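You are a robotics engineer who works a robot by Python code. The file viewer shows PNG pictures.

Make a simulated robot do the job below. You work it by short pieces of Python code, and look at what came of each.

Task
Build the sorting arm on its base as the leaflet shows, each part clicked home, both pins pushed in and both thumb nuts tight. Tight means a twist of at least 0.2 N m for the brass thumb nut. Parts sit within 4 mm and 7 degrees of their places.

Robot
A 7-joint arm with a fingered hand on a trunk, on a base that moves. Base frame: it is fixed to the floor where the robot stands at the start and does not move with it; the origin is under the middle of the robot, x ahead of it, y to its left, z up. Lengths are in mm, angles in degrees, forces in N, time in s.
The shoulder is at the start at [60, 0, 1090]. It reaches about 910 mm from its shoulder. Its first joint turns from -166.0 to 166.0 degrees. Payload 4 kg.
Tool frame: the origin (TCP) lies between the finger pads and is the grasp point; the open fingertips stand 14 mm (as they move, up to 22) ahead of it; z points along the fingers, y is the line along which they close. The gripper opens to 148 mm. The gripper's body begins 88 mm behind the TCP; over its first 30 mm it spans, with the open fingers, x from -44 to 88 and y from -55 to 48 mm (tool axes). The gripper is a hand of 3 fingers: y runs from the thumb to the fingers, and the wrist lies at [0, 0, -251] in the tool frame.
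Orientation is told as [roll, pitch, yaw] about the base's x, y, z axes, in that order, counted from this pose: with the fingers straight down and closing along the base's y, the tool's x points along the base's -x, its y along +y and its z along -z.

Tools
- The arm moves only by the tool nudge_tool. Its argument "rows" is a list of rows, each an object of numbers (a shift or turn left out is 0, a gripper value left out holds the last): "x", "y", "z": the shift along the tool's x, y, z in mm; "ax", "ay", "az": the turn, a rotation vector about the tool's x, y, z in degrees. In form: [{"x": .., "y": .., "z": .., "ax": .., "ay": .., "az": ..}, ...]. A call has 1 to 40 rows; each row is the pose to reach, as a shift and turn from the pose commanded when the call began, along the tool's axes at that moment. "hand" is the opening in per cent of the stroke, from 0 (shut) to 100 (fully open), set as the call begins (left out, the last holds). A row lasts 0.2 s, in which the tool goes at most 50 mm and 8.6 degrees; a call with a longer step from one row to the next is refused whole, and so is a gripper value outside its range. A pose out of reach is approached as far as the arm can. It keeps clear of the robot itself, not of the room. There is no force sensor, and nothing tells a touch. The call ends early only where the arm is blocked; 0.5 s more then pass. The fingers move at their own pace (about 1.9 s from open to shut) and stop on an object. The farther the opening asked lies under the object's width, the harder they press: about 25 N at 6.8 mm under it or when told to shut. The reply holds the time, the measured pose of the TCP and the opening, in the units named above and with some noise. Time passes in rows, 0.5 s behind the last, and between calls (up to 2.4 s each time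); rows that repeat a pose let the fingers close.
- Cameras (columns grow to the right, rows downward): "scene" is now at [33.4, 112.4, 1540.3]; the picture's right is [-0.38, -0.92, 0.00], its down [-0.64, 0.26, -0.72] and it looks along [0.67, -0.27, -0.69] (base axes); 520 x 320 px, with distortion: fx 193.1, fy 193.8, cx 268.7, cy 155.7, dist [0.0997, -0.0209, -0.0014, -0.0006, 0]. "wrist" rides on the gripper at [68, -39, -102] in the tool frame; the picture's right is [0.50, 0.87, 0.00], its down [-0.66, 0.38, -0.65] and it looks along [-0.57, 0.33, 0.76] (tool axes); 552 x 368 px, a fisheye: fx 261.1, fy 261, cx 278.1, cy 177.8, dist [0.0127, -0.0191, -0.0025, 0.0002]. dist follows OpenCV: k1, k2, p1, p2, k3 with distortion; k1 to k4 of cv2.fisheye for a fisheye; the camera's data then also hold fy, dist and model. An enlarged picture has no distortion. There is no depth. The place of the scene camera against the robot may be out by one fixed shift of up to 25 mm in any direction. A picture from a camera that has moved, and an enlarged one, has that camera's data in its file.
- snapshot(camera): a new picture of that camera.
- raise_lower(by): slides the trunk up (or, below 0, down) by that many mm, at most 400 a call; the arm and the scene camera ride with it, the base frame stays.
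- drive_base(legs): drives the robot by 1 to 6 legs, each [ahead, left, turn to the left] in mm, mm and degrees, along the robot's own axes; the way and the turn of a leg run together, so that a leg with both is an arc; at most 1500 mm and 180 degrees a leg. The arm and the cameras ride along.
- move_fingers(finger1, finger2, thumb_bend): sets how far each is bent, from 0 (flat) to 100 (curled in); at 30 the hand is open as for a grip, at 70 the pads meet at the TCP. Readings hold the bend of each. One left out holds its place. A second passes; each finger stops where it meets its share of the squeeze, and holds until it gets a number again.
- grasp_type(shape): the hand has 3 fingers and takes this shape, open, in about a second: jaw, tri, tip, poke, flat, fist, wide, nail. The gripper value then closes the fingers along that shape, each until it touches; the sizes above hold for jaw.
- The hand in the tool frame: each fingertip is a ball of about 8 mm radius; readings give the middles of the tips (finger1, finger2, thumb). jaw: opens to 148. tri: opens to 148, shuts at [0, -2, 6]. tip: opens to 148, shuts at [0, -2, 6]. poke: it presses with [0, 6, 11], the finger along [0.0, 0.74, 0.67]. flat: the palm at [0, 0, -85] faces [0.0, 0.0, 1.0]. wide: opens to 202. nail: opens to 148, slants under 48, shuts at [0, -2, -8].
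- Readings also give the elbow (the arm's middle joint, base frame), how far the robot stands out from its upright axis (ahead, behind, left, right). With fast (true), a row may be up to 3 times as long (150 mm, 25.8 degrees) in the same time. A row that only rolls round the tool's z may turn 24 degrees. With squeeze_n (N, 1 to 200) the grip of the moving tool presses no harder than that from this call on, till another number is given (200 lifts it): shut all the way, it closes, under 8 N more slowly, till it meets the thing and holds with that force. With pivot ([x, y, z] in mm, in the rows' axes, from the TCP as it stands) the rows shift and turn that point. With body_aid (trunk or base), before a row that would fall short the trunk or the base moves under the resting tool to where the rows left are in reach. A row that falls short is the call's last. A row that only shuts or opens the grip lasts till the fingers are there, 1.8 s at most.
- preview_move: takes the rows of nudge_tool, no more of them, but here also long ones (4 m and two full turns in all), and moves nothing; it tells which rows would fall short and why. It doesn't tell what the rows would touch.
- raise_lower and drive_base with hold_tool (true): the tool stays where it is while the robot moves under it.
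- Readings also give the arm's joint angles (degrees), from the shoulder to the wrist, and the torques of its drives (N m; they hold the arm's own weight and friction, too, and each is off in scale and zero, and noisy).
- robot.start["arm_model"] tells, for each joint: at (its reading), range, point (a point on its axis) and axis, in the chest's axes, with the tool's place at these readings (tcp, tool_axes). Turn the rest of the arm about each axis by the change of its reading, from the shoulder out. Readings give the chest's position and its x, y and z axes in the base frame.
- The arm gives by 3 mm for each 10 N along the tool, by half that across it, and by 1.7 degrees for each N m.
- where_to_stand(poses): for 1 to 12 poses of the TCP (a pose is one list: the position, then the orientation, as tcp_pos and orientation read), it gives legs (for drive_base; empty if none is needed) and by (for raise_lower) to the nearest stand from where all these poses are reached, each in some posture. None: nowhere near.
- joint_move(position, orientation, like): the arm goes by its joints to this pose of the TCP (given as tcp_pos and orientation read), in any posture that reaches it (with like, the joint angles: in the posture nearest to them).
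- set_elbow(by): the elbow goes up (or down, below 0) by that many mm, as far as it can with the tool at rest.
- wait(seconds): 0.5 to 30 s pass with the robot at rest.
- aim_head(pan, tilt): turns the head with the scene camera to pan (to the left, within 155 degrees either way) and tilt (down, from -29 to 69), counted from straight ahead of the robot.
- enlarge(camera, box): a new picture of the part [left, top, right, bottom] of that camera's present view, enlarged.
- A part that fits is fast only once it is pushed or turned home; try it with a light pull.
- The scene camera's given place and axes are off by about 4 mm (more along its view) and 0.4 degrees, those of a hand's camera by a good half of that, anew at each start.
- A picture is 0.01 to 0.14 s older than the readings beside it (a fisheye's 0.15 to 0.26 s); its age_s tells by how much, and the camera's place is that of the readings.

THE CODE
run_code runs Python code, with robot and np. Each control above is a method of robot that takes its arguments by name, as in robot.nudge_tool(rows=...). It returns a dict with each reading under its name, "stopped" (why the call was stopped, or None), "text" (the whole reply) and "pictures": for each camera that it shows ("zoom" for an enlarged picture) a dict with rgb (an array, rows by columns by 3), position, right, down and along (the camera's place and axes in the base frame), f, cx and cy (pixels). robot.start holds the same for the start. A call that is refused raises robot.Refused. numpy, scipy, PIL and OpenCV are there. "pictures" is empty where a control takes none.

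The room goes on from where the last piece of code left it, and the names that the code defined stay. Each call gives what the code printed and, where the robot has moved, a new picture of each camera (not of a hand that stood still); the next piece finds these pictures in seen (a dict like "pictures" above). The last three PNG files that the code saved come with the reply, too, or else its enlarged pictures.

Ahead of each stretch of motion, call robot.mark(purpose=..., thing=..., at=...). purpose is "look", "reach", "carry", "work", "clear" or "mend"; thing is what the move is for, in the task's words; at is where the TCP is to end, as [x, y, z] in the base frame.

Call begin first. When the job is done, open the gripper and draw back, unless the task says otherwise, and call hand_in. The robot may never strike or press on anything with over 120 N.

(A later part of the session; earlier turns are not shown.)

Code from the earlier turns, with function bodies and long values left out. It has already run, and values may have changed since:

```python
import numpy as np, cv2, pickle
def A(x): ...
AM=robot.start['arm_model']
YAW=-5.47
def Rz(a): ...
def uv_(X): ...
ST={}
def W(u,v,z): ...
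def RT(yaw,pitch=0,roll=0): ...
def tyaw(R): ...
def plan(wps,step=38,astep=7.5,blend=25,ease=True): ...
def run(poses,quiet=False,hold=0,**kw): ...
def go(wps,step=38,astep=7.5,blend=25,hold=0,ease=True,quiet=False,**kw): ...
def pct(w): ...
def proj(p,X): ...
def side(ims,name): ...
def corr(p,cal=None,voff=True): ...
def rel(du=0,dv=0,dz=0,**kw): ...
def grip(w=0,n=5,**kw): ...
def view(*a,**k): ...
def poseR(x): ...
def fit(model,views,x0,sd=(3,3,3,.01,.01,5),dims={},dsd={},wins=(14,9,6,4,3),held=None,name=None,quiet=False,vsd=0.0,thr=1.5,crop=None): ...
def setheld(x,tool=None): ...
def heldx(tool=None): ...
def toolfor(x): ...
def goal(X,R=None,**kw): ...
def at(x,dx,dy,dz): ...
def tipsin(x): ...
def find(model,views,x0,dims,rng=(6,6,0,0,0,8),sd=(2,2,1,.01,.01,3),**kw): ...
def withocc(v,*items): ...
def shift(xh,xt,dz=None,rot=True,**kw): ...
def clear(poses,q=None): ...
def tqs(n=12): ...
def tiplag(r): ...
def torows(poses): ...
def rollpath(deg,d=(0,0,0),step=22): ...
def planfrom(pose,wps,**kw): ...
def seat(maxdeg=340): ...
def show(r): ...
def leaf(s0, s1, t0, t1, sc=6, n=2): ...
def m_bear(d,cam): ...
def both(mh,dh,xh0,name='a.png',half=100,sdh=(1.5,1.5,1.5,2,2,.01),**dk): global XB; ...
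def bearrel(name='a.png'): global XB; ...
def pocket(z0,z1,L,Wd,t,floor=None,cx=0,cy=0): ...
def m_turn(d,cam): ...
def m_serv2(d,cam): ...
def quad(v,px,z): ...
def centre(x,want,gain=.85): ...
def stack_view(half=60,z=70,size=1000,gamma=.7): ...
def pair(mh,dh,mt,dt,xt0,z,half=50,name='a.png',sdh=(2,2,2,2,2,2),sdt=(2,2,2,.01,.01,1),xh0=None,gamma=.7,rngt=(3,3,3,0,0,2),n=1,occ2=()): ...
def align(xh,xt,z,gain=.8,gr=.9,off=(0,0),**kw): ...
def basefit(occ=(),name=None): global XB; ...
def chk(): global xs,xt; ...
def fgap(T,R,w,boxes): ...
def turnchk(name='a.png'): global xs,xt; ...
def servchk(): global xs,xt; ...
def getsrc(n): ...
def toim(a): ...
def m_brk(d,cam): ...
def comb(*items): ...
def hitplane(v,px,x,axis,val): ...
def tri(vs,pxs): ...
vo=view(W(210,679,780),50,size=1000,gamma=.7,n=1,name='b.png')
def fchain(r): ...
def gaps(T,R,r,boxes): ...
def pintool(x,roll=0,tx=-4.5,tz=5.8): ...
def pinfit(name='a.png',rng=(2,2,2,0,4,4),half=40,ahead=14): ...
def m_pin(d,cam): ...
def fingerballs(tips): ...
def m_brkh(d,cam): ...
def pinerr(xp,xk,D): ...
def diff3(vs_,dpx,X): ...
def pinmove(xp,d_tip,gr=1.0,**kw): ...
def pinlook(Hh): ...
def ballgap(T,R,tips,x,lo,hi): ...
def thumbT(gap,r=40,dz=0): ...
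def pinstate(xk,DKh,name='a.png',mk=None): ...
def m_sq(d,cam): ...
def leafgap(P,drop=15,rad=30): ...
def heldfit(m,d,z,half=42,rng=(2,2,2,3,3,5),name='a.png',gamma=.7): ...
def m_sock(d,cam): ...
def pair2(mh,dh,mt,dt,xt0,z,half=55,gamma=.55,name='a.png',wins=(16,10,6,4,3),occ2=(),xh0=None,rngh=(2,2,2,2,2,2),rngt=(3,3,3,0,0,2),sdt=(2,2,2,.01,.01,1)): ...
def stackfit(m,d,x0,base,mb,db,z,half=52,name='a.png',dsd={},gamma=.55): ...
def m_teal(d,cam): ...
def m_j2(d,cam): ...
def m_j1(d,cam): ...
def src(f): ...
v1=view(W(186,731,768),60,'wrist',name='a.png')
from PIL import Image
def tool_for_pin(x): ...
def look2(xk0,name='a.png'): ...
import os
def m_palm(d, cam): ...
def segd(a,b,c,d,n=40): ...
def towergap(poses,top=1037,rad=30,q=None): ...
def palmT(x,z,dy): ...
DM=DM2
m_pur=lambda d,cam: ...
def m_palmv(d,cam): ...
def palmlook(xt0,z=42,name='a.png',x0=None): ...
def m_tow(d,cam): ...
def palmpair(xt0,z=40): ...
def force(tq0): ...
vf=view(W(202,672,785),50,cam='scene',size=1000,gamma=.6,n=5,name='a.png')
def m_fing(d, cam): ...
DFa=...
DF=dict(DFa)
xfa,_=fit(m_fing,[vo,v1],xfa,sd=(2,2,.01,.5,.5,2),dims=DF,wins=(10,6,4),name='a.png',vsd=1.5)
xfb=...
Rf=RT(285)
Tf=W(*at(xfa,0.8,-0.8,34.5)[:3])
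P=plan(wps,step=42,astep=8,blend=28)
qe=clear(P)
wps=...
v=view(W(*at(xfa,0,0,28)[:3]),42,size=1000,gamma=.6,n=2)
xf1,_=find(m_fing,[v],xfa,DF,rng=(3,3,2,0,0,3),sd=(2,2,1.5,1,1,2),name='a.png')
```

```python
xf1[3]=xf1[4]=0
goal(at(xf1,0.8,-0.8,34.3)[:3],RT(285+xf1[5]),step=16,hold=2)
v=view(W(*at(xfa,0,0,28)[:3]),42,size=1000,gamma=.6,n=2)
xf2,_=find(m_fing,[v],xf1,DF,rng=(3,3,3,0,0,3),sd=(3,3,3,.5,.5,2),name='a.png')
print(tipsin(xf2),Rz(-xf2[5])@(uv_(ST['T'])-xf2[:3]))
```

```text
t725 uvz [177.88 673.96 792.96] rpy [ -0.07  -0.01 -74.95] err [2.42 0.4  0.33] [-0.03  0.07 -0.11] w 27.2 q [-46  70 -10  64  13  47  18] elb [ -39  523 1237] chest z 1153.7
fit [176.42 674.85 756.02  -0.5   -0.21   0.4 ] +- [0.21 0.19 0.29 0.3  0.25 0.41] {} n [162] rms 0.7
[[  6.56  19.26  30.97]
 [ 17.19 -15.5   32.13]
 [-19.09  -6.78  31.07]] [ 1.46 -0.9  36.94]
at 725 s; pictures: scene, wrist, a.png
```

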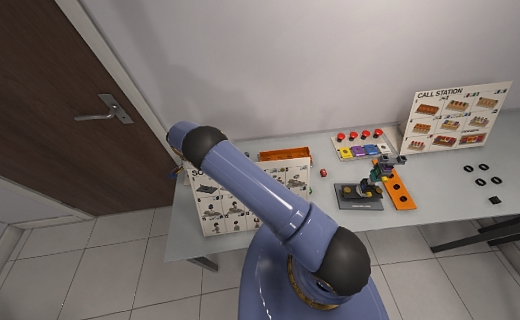

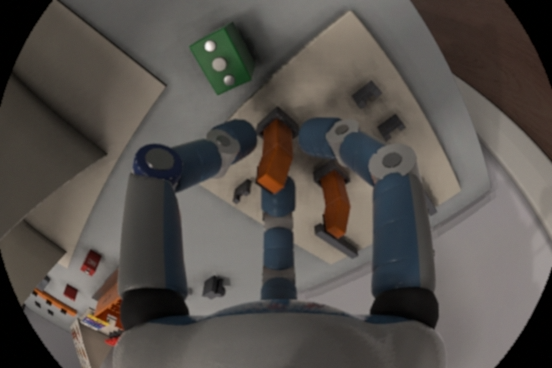

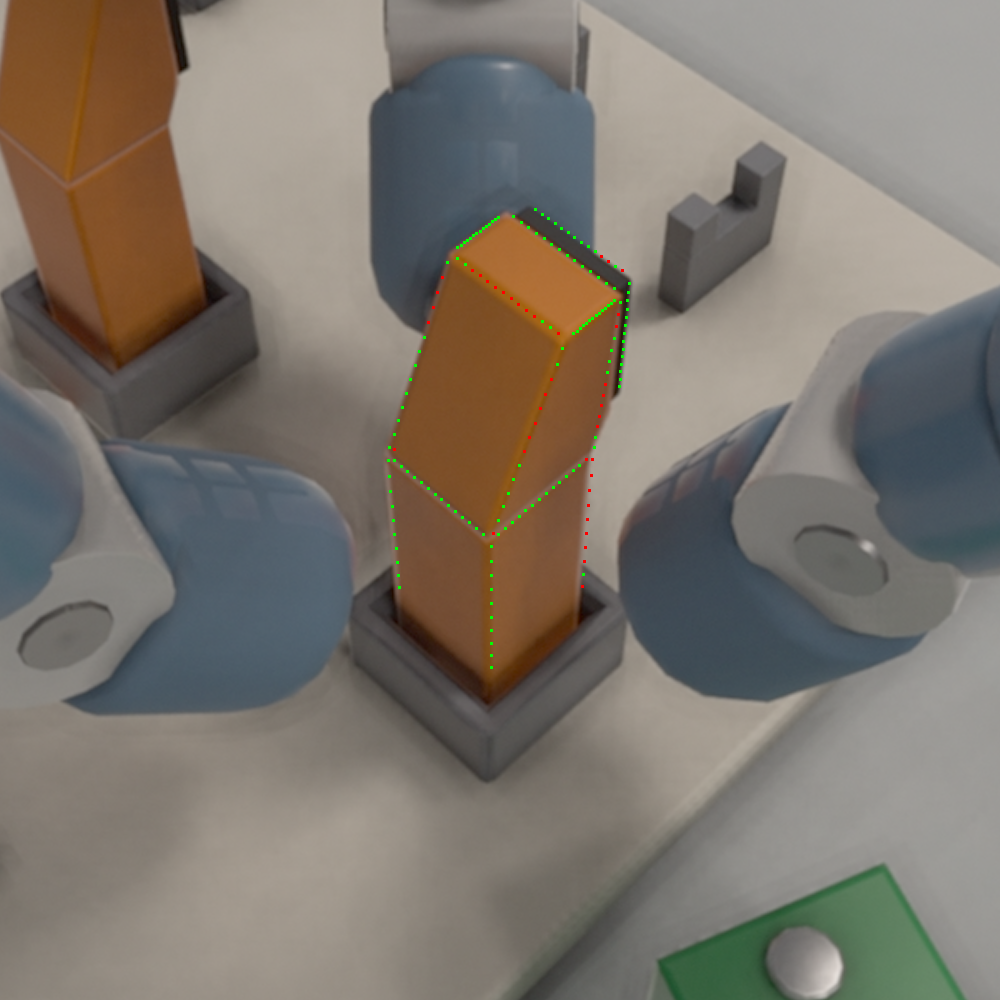

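```python
rel(du=-0.7,dv=0.1,dz=-3.2,step=3,hold=0)
grip(3.5,4,squeeze_n=14)
v=view(W(*at(xfa,0,0,28)[:3]),42,size=1000,gamma=.6,n=2)
xf3,_=find(m_fing,[v],xf2,DF,rng=(2,2,2,4,4,6),sd=(3,3,3,4,4,6),name='a.png')
print(tipsin(xf3),Rz(-xf3[5])@(uv_(ST['T'])-xf3[:3])); setheld(xf3)
```

```text
t726 uvz [177.14 675.07 789.01] rpy [ -0.09   0.02 -75.04] err [ 2.38  1.41 -0.42] [-0.   0.1 -0.2] w 27.2 q [-46  70 -10  64  13  47  18] elb [ -38  519 1237] chest z 1153.7
t728 uvz [177.16 675.1  789.1 ] rpy [ -0.08   0.03 -75.04] err [ 2.4   1.44 -0.33] [ 0.01  0.09 -0.19] w 11.4 q [-46  70 -10  64  13  47  18] elb [ -38  519 1237] chest z 1153.7
   tips [[9.7, 5.2, 6.0], [-11.3, 6.9, 4.5], [0.6, -11.7, 5.4]] [69.0, 67.0, 67.0]
fit [175.47 676.73 757.94   2.17   0.19  -1.4 ] +- [0.28 0.34 0.26 0.51 0.33 0.44] {} n [146] rms 0.59
[[ 3.87 10.12 24.82]
 [11.41 -9.48 27.08]
 [-9.78 -3.34 25.89]] [ 1.73 -1.59 31.17]
held [ 2.   -1.17 31.17]
at 728 s; pictures: scene, wrist, a.png
```

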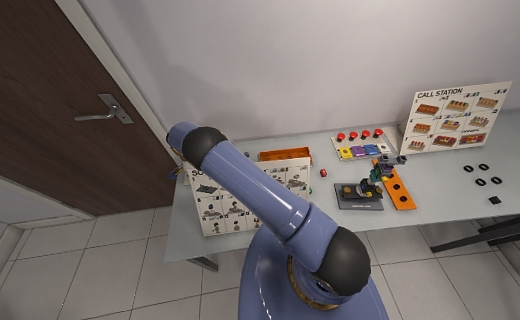

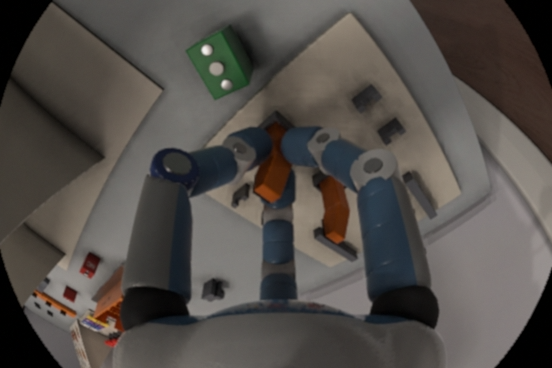

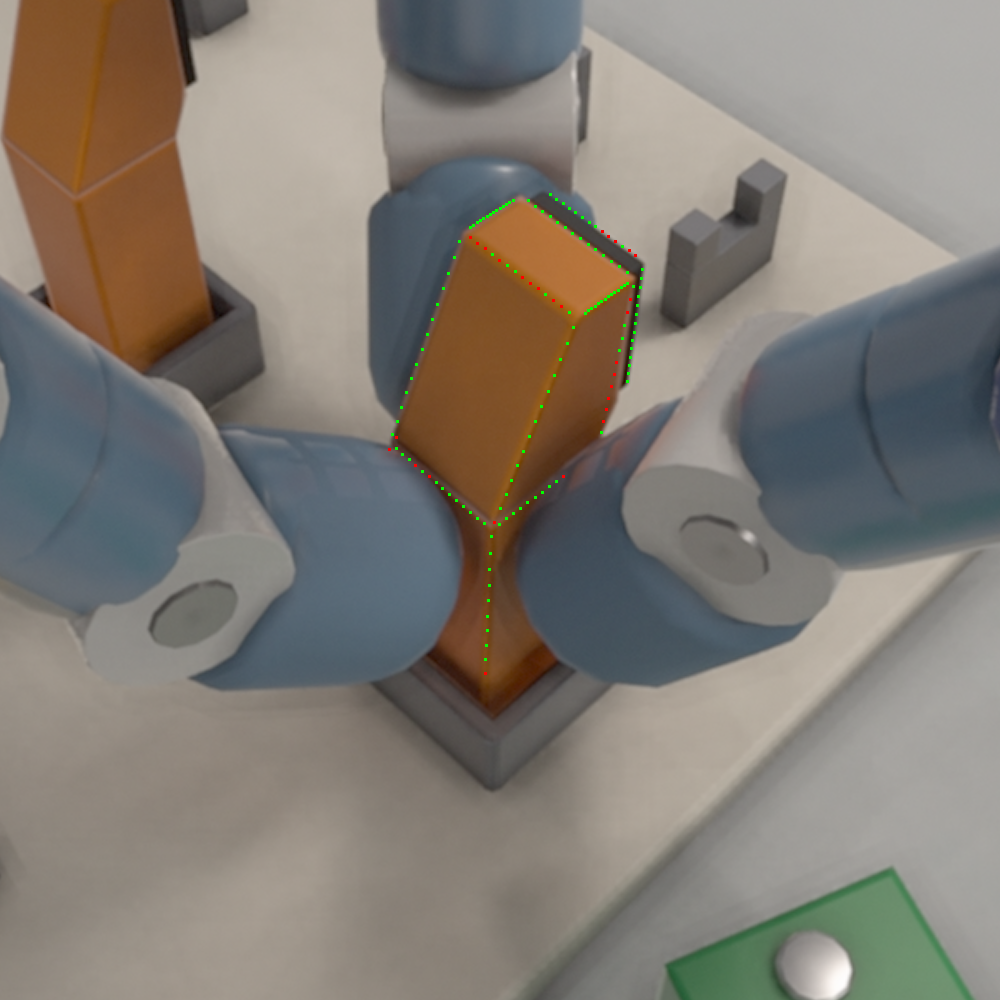

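```python
xf3b=xf3.copy(); xf3b[:3]+=A([0.9,-0.9,-1.8]); setheld(xf3b)
xpl=A([-14.2,-13.8,1027.3,0,0,-100.05])
xt=np.r_[at(xpl,25.9,0,31.4+11)[:3],0,0,170.0]
Tg,Rg=toolfor(xt); print(uv_(Tg),tyaw(Rg))
wps=[(ST['cT']+A([0,0,62]),ST['cR']),(W(170,640,980),RT(275)),(W(125,440,1092),RT(225)),(W(40,175,1120),RT(155)),(Tg+A([3,22,14]),Rg),(Tg+A([-1.2,-1,0.5]),Rg)]
P=plan(wps,step=40,astep=8.3,blend=28); print(len(P)); qe=clear(P); print(leafgap(P,drop=35))
pv=robot.preview_move(rows=torows(P)[:40]) if len(P)<=40 else None
print(pv['text'][:600] if pv else '')
```

```text
held [ 0.89 -0.53 32.97]
[ -19.47  -39.71 1102.67] [-0.46 -2.11 96.37]
29
gaps {'fore': 56, 'upper': 199, 'hand': 57, 'fing': 34, 'cam': 69} q end [  5.  25. -63. 104.  25.  68.  98.]
34
every row is in reach
fingertips at the last pose, as now bent (base frame): [[386.0, -659.0, 1098.0], [384.0, -637.0, 1099.0], [403.0, -648.0, 1099.0]]
at 728 s; pictures: scene, wrist
```

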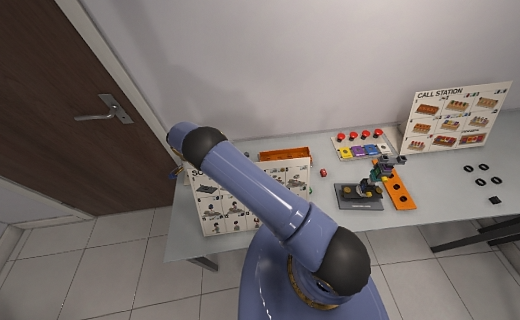

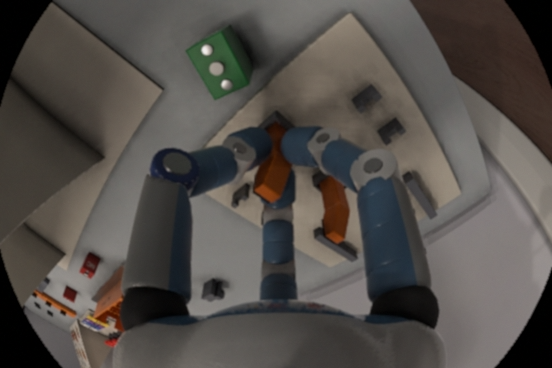

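```python
robot.mark(purpose='carry',thing='first orange finger',at=(Tg-A([0,0,27])).tolist())
tq0=ST['r']['joint torques']
rel(dz=20,step=8); F=force(tq0); print(ST['r']['fingertips'])
if abs(F[2])<5 and ST['r']['grip_width']>7:
    wps[0]=(ST['cT']+A([0,0,42]),ST['cR'])
    go(wps,step=40,astep=8.3,blend=28,hold=2)
    x0=heldx()
    v=view(W(*at(x0,0,0,10)[:3]),50,size=1000,gamma=.55,n=2)
    xh,_=find(m_fing,[v],x0,DF,rng=(2,2,2,3,3,5),sd=(2,2,2,4,4,6),name='a.png'); print(tipsin(xh))
    vs=view(W(*at(x0,0,0,10)[:3]),50,cam='scene',size=900,gamma=.55,n=3,name='b.png')
```

```text
t729 uvz [176.31 673.95 809.61] rpy [ -0.11   0.01 -75.05] err [1.54 0.29 0.18] [-0.01  0.11 -0.21] w 11.3 q [-46  67 -11  66  13  48  18] elb [ -37  518 1250] chest z 1153.7
force by hand (u,v,z) [ 0.  -0.5  0.7]
[[9.2, 6.0, 5.1], [-11.7, 5.5, 5.1], [0.6, -11.7, 5.4]]
t736 uvz [ -19.85  -38.48 1102.99] rpy [-0.72 -1.96 96.61] err [ 0.72  2.34 -0.18] [-0.12 -0.28  0.23] w 12.3 q [  3  26 -65 103  26  69  97] elb [-110  249 1447] chest z 1151.0
fit [ -19.1   -37.08 1071.99    2.86   -0.03  169.83] +- [0.31 0.33 0.31 0.57 0.43 0.65] {} n [144] rms 0.7
[[  3.93  10.42  25.84]
 [  9.33  -9.57  25.72]
 [-10.69  -2.75  25.72]]
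at 736 s; pictures: scene, wrist, a.png, b.png
```

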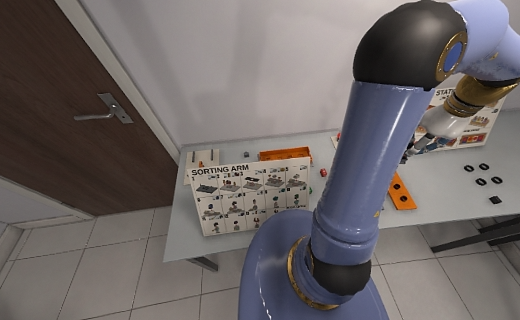

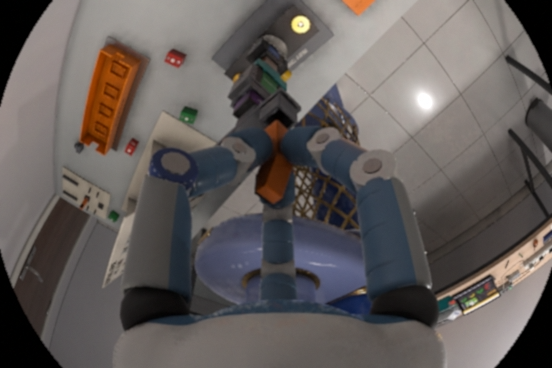

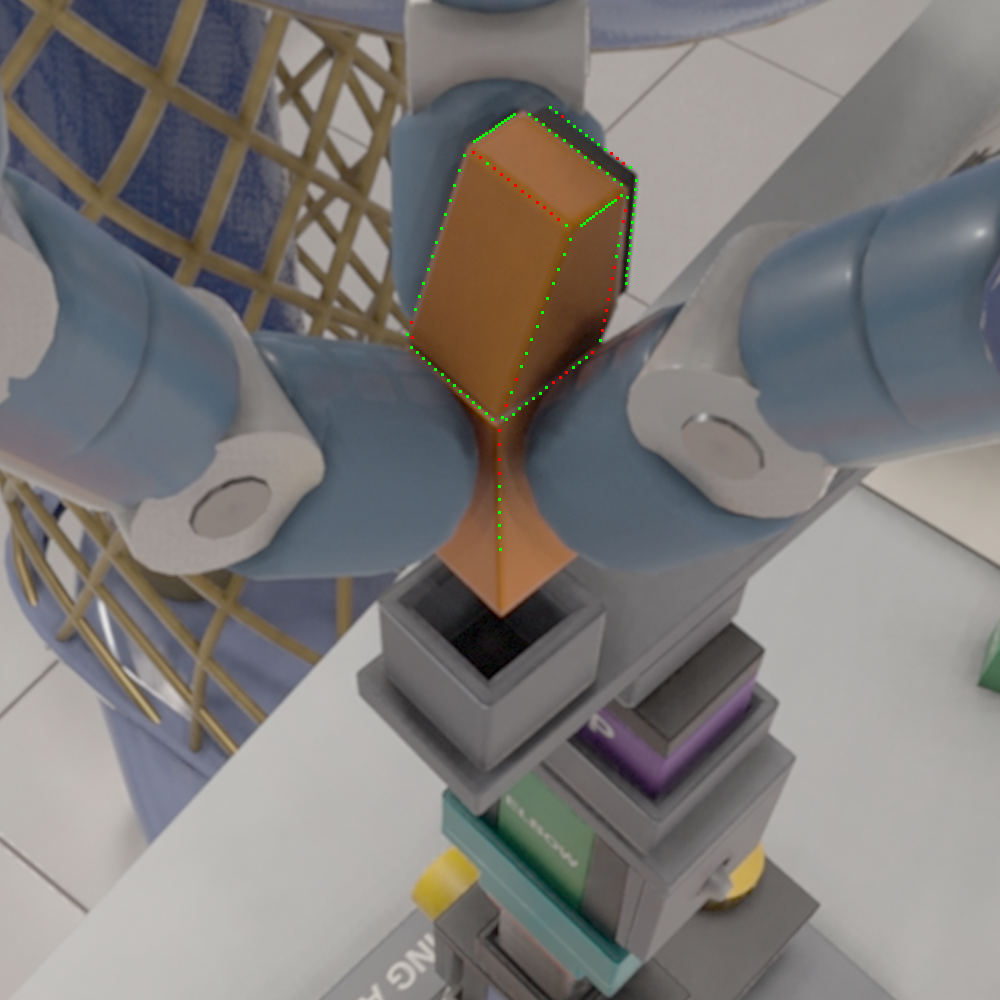

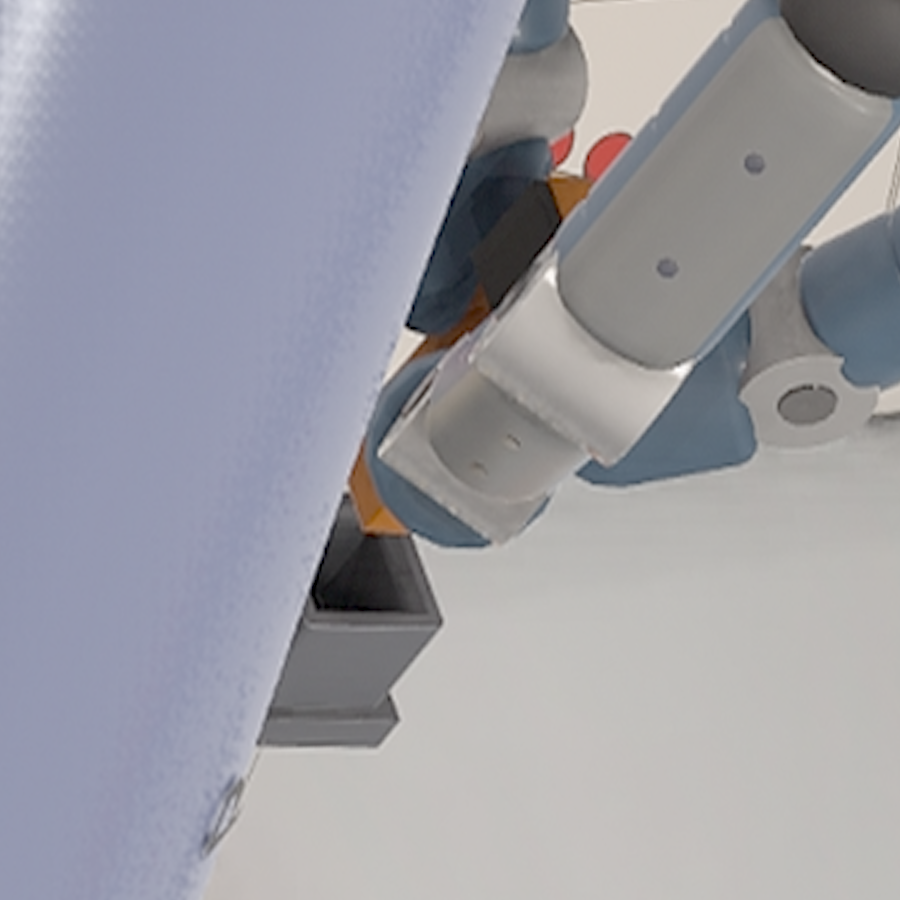

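```python
DF0=dict(DF); DF0['z0']=0
vt=withocc(v,(xh,m_fing,DF0))
xP,_=find(m_palm,[vt],xpl,DM,rng=(3,3,3,0,0,2),sd=(2,2,2,.3,.3,1),name='a.png')
# scene: socket corners by hand
def P2(vv,X): return A(proj(corr(vv),A(X)[None]))[0] if False else A(proj(corr(vv),A([X])))[0]
def wp(x,d): return W(*x[:3])+poseR(A(x))@A(d)
for d in [(25.9+9.16,-9.16,31.37),(25.9-9.16,-9.16,31.37),(37.7,-10.75,8.7),(37.7,-10.75,14.7),(25.9+9.16,9.16,31.37)]:
    print(d,P2(vs,wp(xP,d)).round(1))
for d in [(5.95,-5.93,0),(5.95,5.93,0),(-5.95,-5.93,0),(5.25,-9.5,37),(-5.25,-9.5,37),(-5.25,-9.5,51)]:
    print('f',d,P2(vs,wp(xh,d)).round(1))
print(P2(v,wp(xh,(-5.95,5.93,0))))
Image.fromarray(vs['rgb']).crop((250,420,520,780)).resize((810,1080),Image.LANCZOS).save('b.png')
```

```text
fit [ -14.96  -12.17 1025.83    0.06   -0.12 -100.23] +- [0.13 0.21 0.57 0.2  0.19 0.2 ] {} n [260] rms 0.8
(35.06, -9.16, 31.37) [447.  640.8]
(16.74, -9.16, 31.37) [311.2 638.6]
(37.7, -10.75, 8.7) [378.5 763. ]
(37.7, -10.75, 14.7) [402.5 734.2]
(35.06, 9.16, 31.37) [398.1 508.9]
f (5.95, -5.93, 0) [382.8 534.5]
f (5.95, 5.93, 0) [468.8 539.7]
f (-5.95, -5.93, 0) [350. 448.]
f (5.25, -9.5, 37) [525.7 326.4]
f (-5.25, -9.5, 37) [494.7 248.9]
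f (-5.25, -9.5, 51) [561.5 168.8]
[499.85 606.  ]
at 736 s; pictures: a.png, b.png
```

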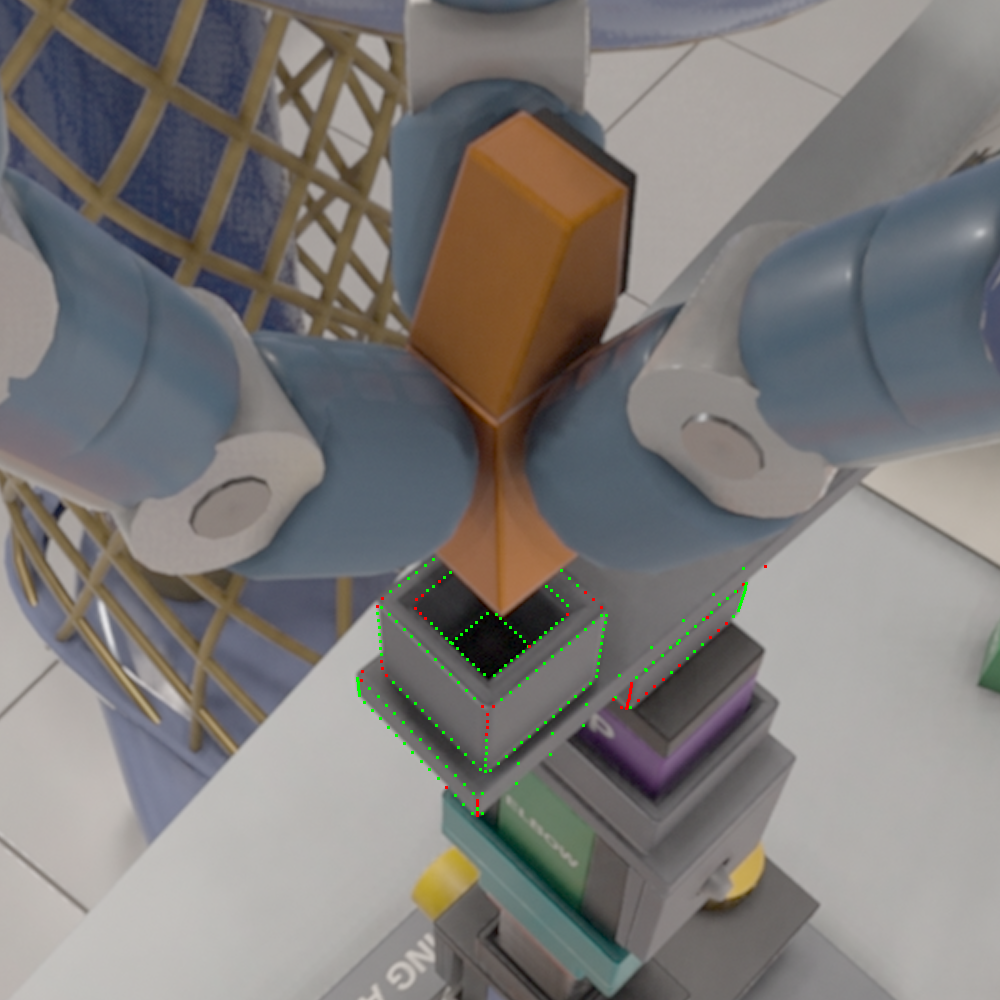

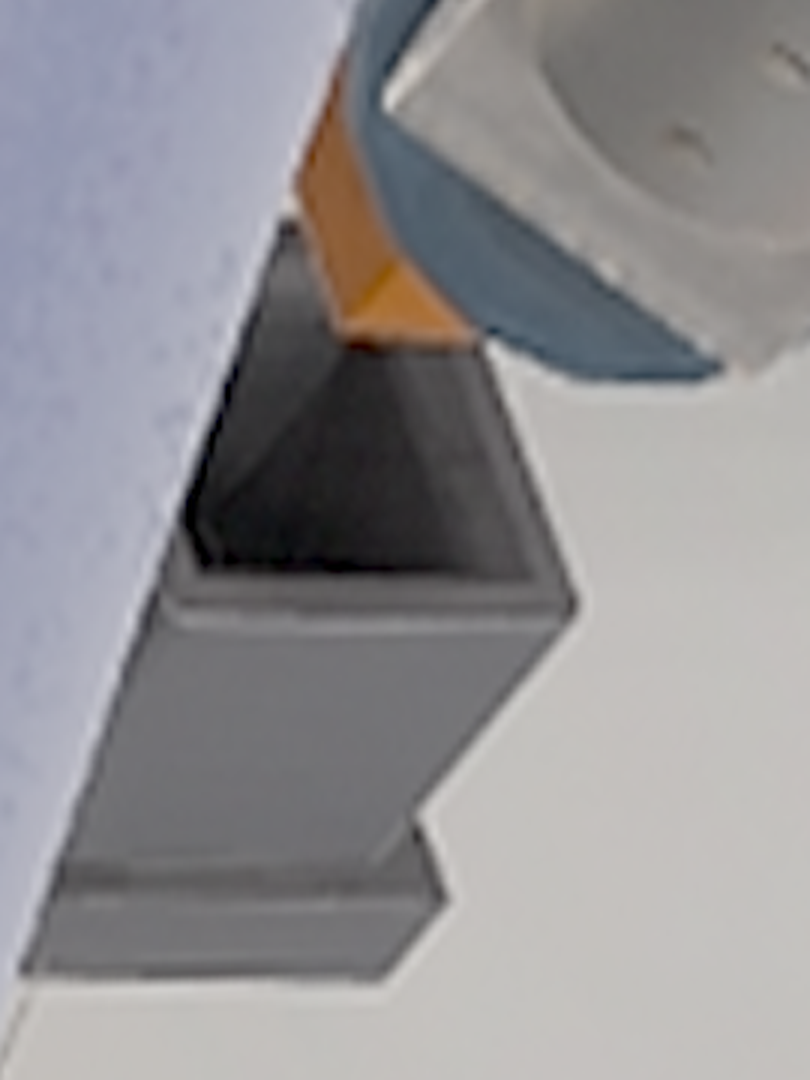

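```python
Xf=wp(xh,(0,0,0))
res=diff3([v,vs],[A([500-499.85,616-606.]),A([366.3-382.8,548.3-534.5])],Xf); print(res)
d=res[0] if isinstance(res,tuple) else res
print('shift uv',Rz(-YAW)@A(d))
foot=Xf+A(d); sock=wp(xP,(25.9,0,31.37))
print('foot-socket in palm axes',poseR(xP).T@(foot-sock),'uv',Rz(-YAW)@(foot-sock))
print('pure',poseR(xP).T@(Xf-sock))
print(P2(vs,wp(xh,(-5.25,-9.5,37))+A(d))+A([-3,-15]),P2(vs,wp(xh,(-5.25,-9.5,51))+A(d))+A([-3,-15]),'seen (470,243) (548,181)')
```

```text
(array([ 0.02,  0.57, -2.71]), array([0.21, 0.02, 0.17, 0.13]), array([1.41, 1.08, 0.91]))
shift uv [-0.04  0.57 -2.71]
foot-socket in palm axes [-1.26  0.3  12.11] uv [ 0.49  1.18 12.11]
pure [-0.71  0.44 14.82]
[476.06 249.85] [542.53 170.17] seen (470,243) (548,181)
at 736 s; pictures: none, as the robot has not moved
```

```python
x0=xh.copy(); x0[:3]+=Rz(-YAW)@A(d)
vb=dict(v)
for sdp in (0.3,2):
    x,_=fit(m_fing,[v],x0,sd=(sdp,sdp,sdp,4,4,4),dims=DF0,wins=(14,9,6,4,3),name='a.png'); print(tipsin(x).round(1).tolist())
x,dd=fit(m_fing,[v],x0,sd=(.3,.3,.3,4,4,4),dims=DF0,dsd=dict(zk=1,H=1,yo=.5,yi=.5,yp=.5,zt=1,zb=1,w=.2,t=.2),wins=(14,9,6,4,3),name='b.png'); print(tipsin(x).round(1).tolist())
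```

```text
fit [ -18.95  -36.8  1069.24    2.52   -0.77  168.92] +- [0.1  0.13 0.25 0.21 0.18 0.53] {} n [111] rms 0.8
[[3.5, 10.7, 28.6], [9.2, -9.2, 28.6], [-10.9, -2.7, 28.3]]
fit [ -18.49  -37.49 1070.74    3.38   -0.26  169.07] +- [0.16 0.22 0.46 0.3  0.21 0.52] {} n [117] rms 0.62
[[4.4, 9.9, 27.2], [10.1, -10.1, 26.9], [-10.0, -3.5, 26.9]]
fit [ -19.    -36.73 1069.19    1.95   -0.9   168.75] +- [0.13 0.16 0.26 0.5  0.35 0.52] {'zk': 33.33, 'H': 51.59, 'yo': -1.76, 'yi': -8.6, 'yp': -9.48, 'zt': 50.43, 'zb': 37.0, 'w': 11.99, 't': 11.97} n [144] rms 0.54
[[3.3, 11.1, 28.6], [9.1, -8.8, 28.8], [-11.1, -2.4, 28.4]]
at 736 s; pictures: a.png, b.png
```

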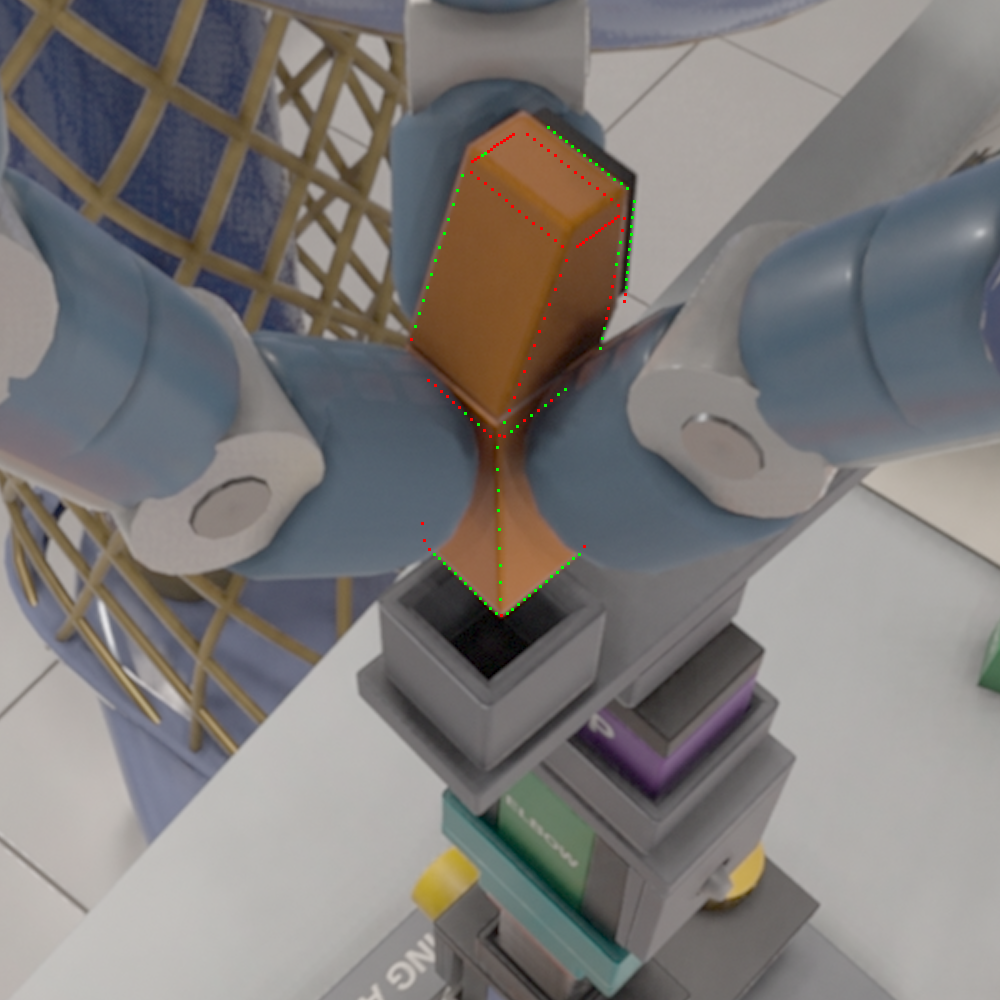

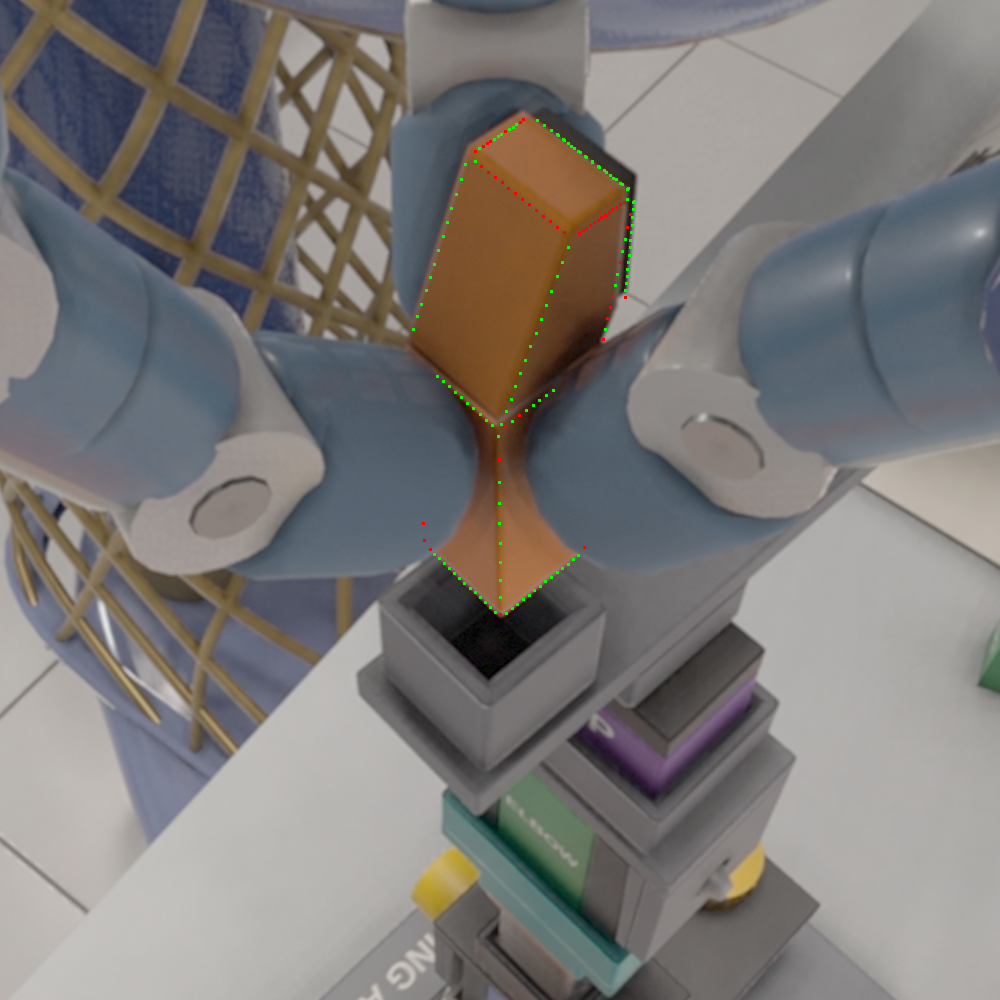

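```python
for ext in (1.0,1.8,2.6):
    dd=dict(DF0); 
    for k in ('zk','H','zt','zb'): dd[k]=DF0[k]+ext
    x,_=fit(m_fing,[v],x0,sd=(.6,.6,.6,4,4,4),dims=dd,wins=(14,9,6,4,3),name='a.png' if ext==1.8 else None); print(ext,tipsin(x).round(1).tolist())
```

```text
fit [ -18.65  -37.24 1070.09    1.59   -1.35  169.07] +- [0.11 0.14 0.27 0.2  0.15 0.45] {} n [158] rms 0.7
1.0 [[3.5, 10.8, 27.6], [9.2, -9.1, 28.0], [-10.9, -2.6, 27.4]]
fit [ -18.79  -37.07 1069.79    2.33   -0.76  169.19] +- [0.11 0.13 0.26 0.19 0.14 0.46] {} n [169] rms 0.67
1.8 [[3.8, 10.6, 28.0], [9.4, -9.3, 28.1], [-10.7, -2.7, 27.8]]
fit [ -18.95  -36.84 1069.33    2.94   -0.28  169.47] +- [0.11 0.13 0.25 0.18 0.13 0.47] {} n [169] rms 0.63
2.6 [[3.9, 10.5, 28.5], [9.4, -9.4, 28.4], [-10.7, -2.8, 28.3]]
at 736 s; pictures: a.png
```

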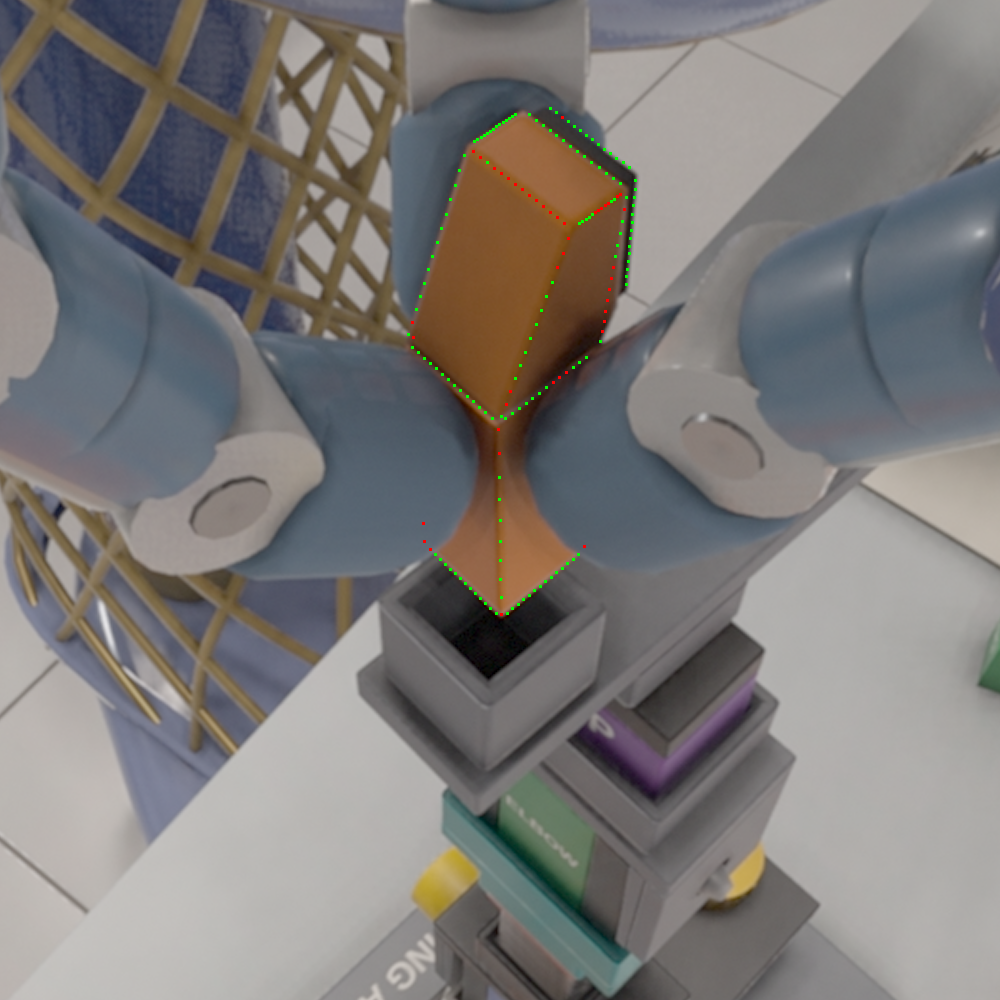

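```python
DG=dict(DF0)
for k in ('zk','H','zt','zb'): DG[k]=DF0[k]+2.2
xh=np.r_[uv_(foot),2.4,-0.6,169.2]; setheld(xh)
s_=uv_(sock); xg=np.r_[xh[:2]+0.85*(s_[:2]-xh[:2]),s_[2]+2.5,0.3,-0.1,169.7]
shift(xh,xg,step=4,astep=2,hold=2)
def fingpair(xP0,side_,scene=True,z0=0):
    x0=heldx(); dd=dict(DG); dd['z0']=z0
    v=view(W(*at(x0,0,0,14)[:3]),46,size=1000,gamma=.55,n=2)
    xh,_=fit(m_fing,[v],x0,sd=(.6,.6,.6,2,2,3),dims=dd,wins=(14,9,6,4,3),name='b.png')
    xP,_=find(m_palm,[withocc(v,(xh,m_fing,DG))],xP0,DM,rng=(3,3,3,0,0,1),sd=(2,2,2,.3,.3,1),name='c.png')
    rel_=poseR(xP).T@(W(*xh[:3])-wp(xP,(25.9*side_,0,31.37)))
    print('foot-socket',rel_.round(2),'rot',np.round(xh[3:],1),xP[5].round(1),'J',ST['r']['joint torques'],tipsin(xh).round(1).tolist())
    side([Image.open('b.png').resize((900,900)),Image.open('c.png').resize((900,900))],'a.png'); os.remove('b.png'); os.remove('c.png')
    vs=None
    if scene:
        vs=view(wp(xP,(25.9*side_,0,28)),22,cam='scene',size=900,gamma=.55,n=3,name='b.png')
        print('scene pred: socket',[P2(vs,wp(xP,(25.9*side_+a*9.16,-9.16,31.37))).round(0).tolist() for a in (-1,1)],'foot',[P2(vs,wp(xh,(a*5.95,b*5.93,0))).round(0).tolist() for a,b in ((1,-1),(1,1),(-1,-1),(-1,1))])
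    setheld(xh); return xh,xP,v,vs
xh,xP,v,vs=fingpair(xP,1)
```

```text
held [-0.72 -0.5  33.77]
t737 uvz [ -18.98  -39.91 1092.43] rpy [-0.12  0.16 97.1 ] err [ 1.71  0.68 -1.19] [-0.18 -0.42  0.26] w 11.7 q [  1  25 -65 106  25  65  98] elb [-110  253 1448] chest z 1151.0
fit [ -18.57  -39.72 1058.85    0.5     0.65  169.4 ] +- [0.11 0.12 0.25 0.17 0.13 0.43] {} n [172] rms 0.66
fit [ -13.79  -14.53 1026.33    0.19   -0.34 -100.6 ] +- [0.19 0.23 0.71 0.22 0.19 0.21] {} n [183] rms 0.81
foot-socket [-0.4   0.1   1.26] rot [  0.5   0.7 169.4] -100.6 J [-0.24, -9.91, -2.67, -5.27, 0.03, -0.09, 0.0] [[3.8, 10.5, 28.3], [9.5, -9.4, 28.3], [-10.6, -2.9, 28.3]]
scene pred: socket [[377.0, 561.0], [692.0, 573.0]] foot [[420.0, 490.0], [624.0, 498.0], [349.0, 290.0], [552.0, 300.0]]
held [-0.23 -0.35 33.58]
at 737 s; pictures: scene, wrist, a.png, b.png
```

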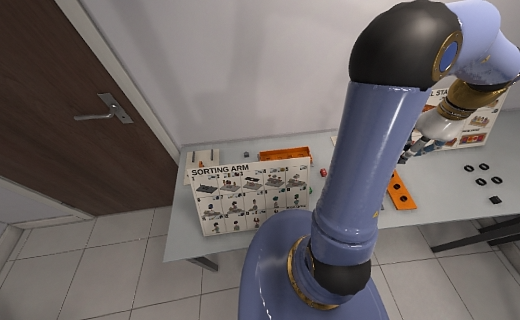

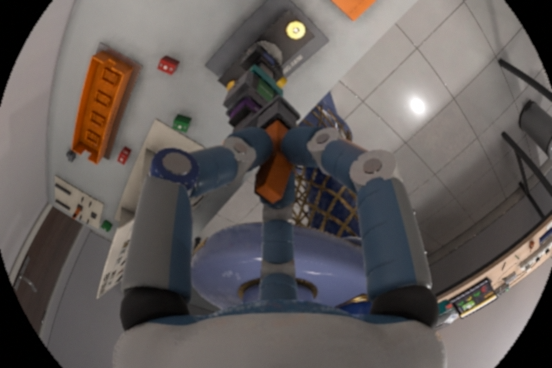

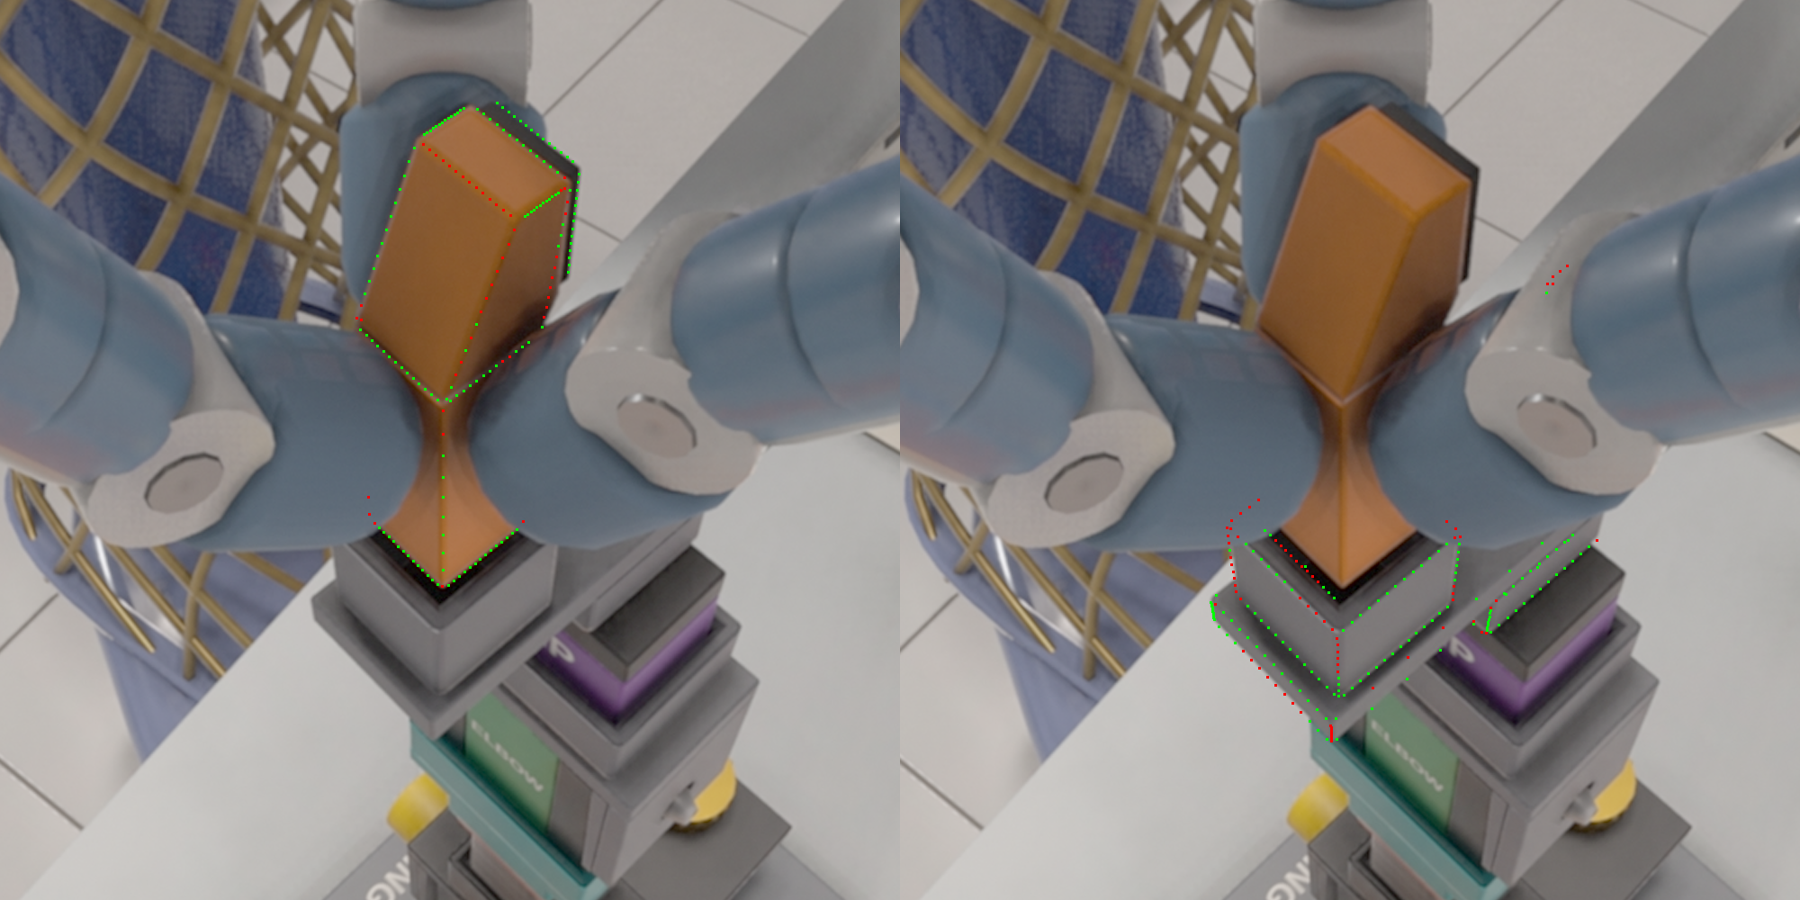

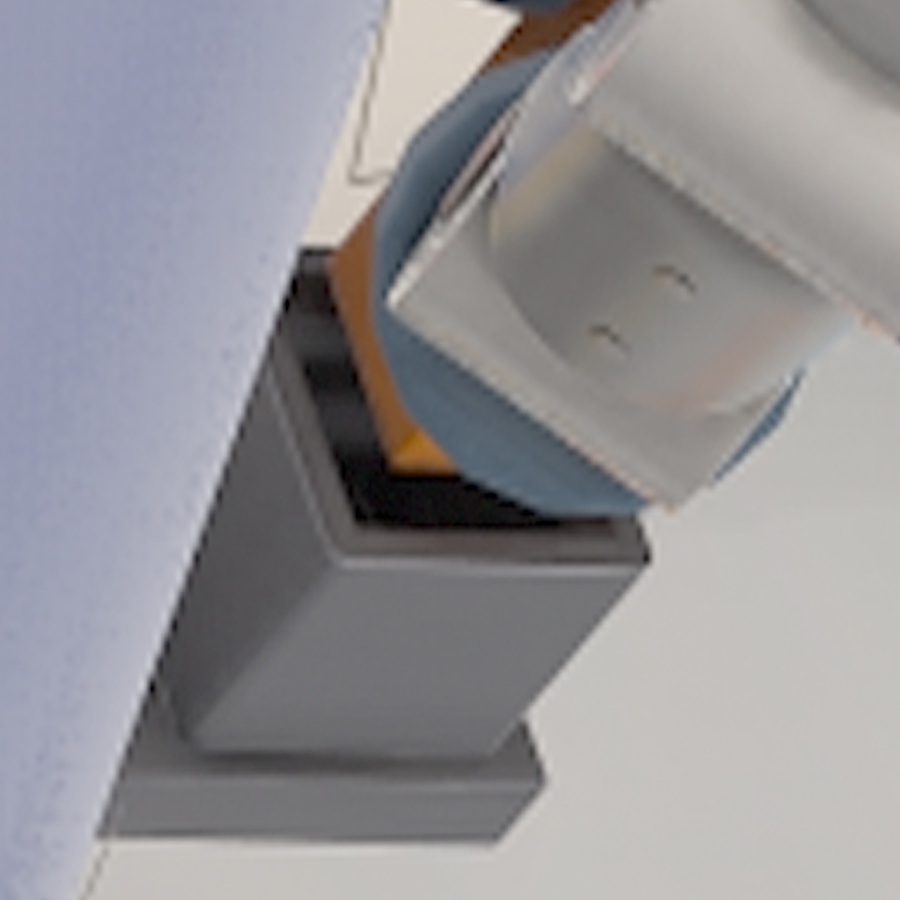

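```python
tq0=ST['r']['joint torques']
rel(dz=-9,step=3,hold=1); F=force(tq0)
if abs(F[2])<4:
    robot.mark(purpose='work',thing='first orange finger',at=(ST['T']-A([0,0,10])).tolist())
    rel(dz=-10,step=3.5,hold=1); F=force(tq0)
xh,xP,v,vs=fingpair(xP,1,scene=False,z0=18)
```

```text
t739 uvz [ -18.83  -39.33 1085.1 ] rpy [-0.08  0.2  97.04] err [1.86 1.25 0.48] [-0.24 -0.38  0.2 ] w 11.6 q [  2  26 -65 106  26  64  97] elb [-108  250 1449] chest z 1151.0
force by hand (u,v,z) [0.1 0.1 0.4]
t741 uvz [ -19.02  -40.2  1074.72] rpy [-0.12  0.25 96.99] err [1.68 0.39 0.1 ] [-0.28 -0.42  0.15] w 11.6 q [  2  27 -64 108  27  63  96] elb [-109  250 1446] chest z 1151.0
force by hand (u,v,z) [0.1 0.3 0.3]
fit [ -18.76  -39.81 1041.35    1.43    0.97  169.6 ] +- [0.28 0.29 0.28 0.47 0.39 0.57] {} n [153] rms 0.66
fit [ -13.41  -14.03 1025.1     0.13   -0.41 -100.92] +- [0.14 0.21 0.36 0.21 0.22 0.14] {} n [111] rms 0.77
foot-socket [  0.37  -0.26 -15.03] rot [  1.4   1.  169.6] -100.9 J [-0.41, -10.23, -2.68, -5.02, 0.08, -0.05, 0.0] [[3.4, 10.6, 28.6], [9.5, -9.7, 27.8], [-10.6, -3.1, 28.2]]
held [-0.5  -0.23 33.37]
at 741 s; pictures: scene, wrist, a.png
```

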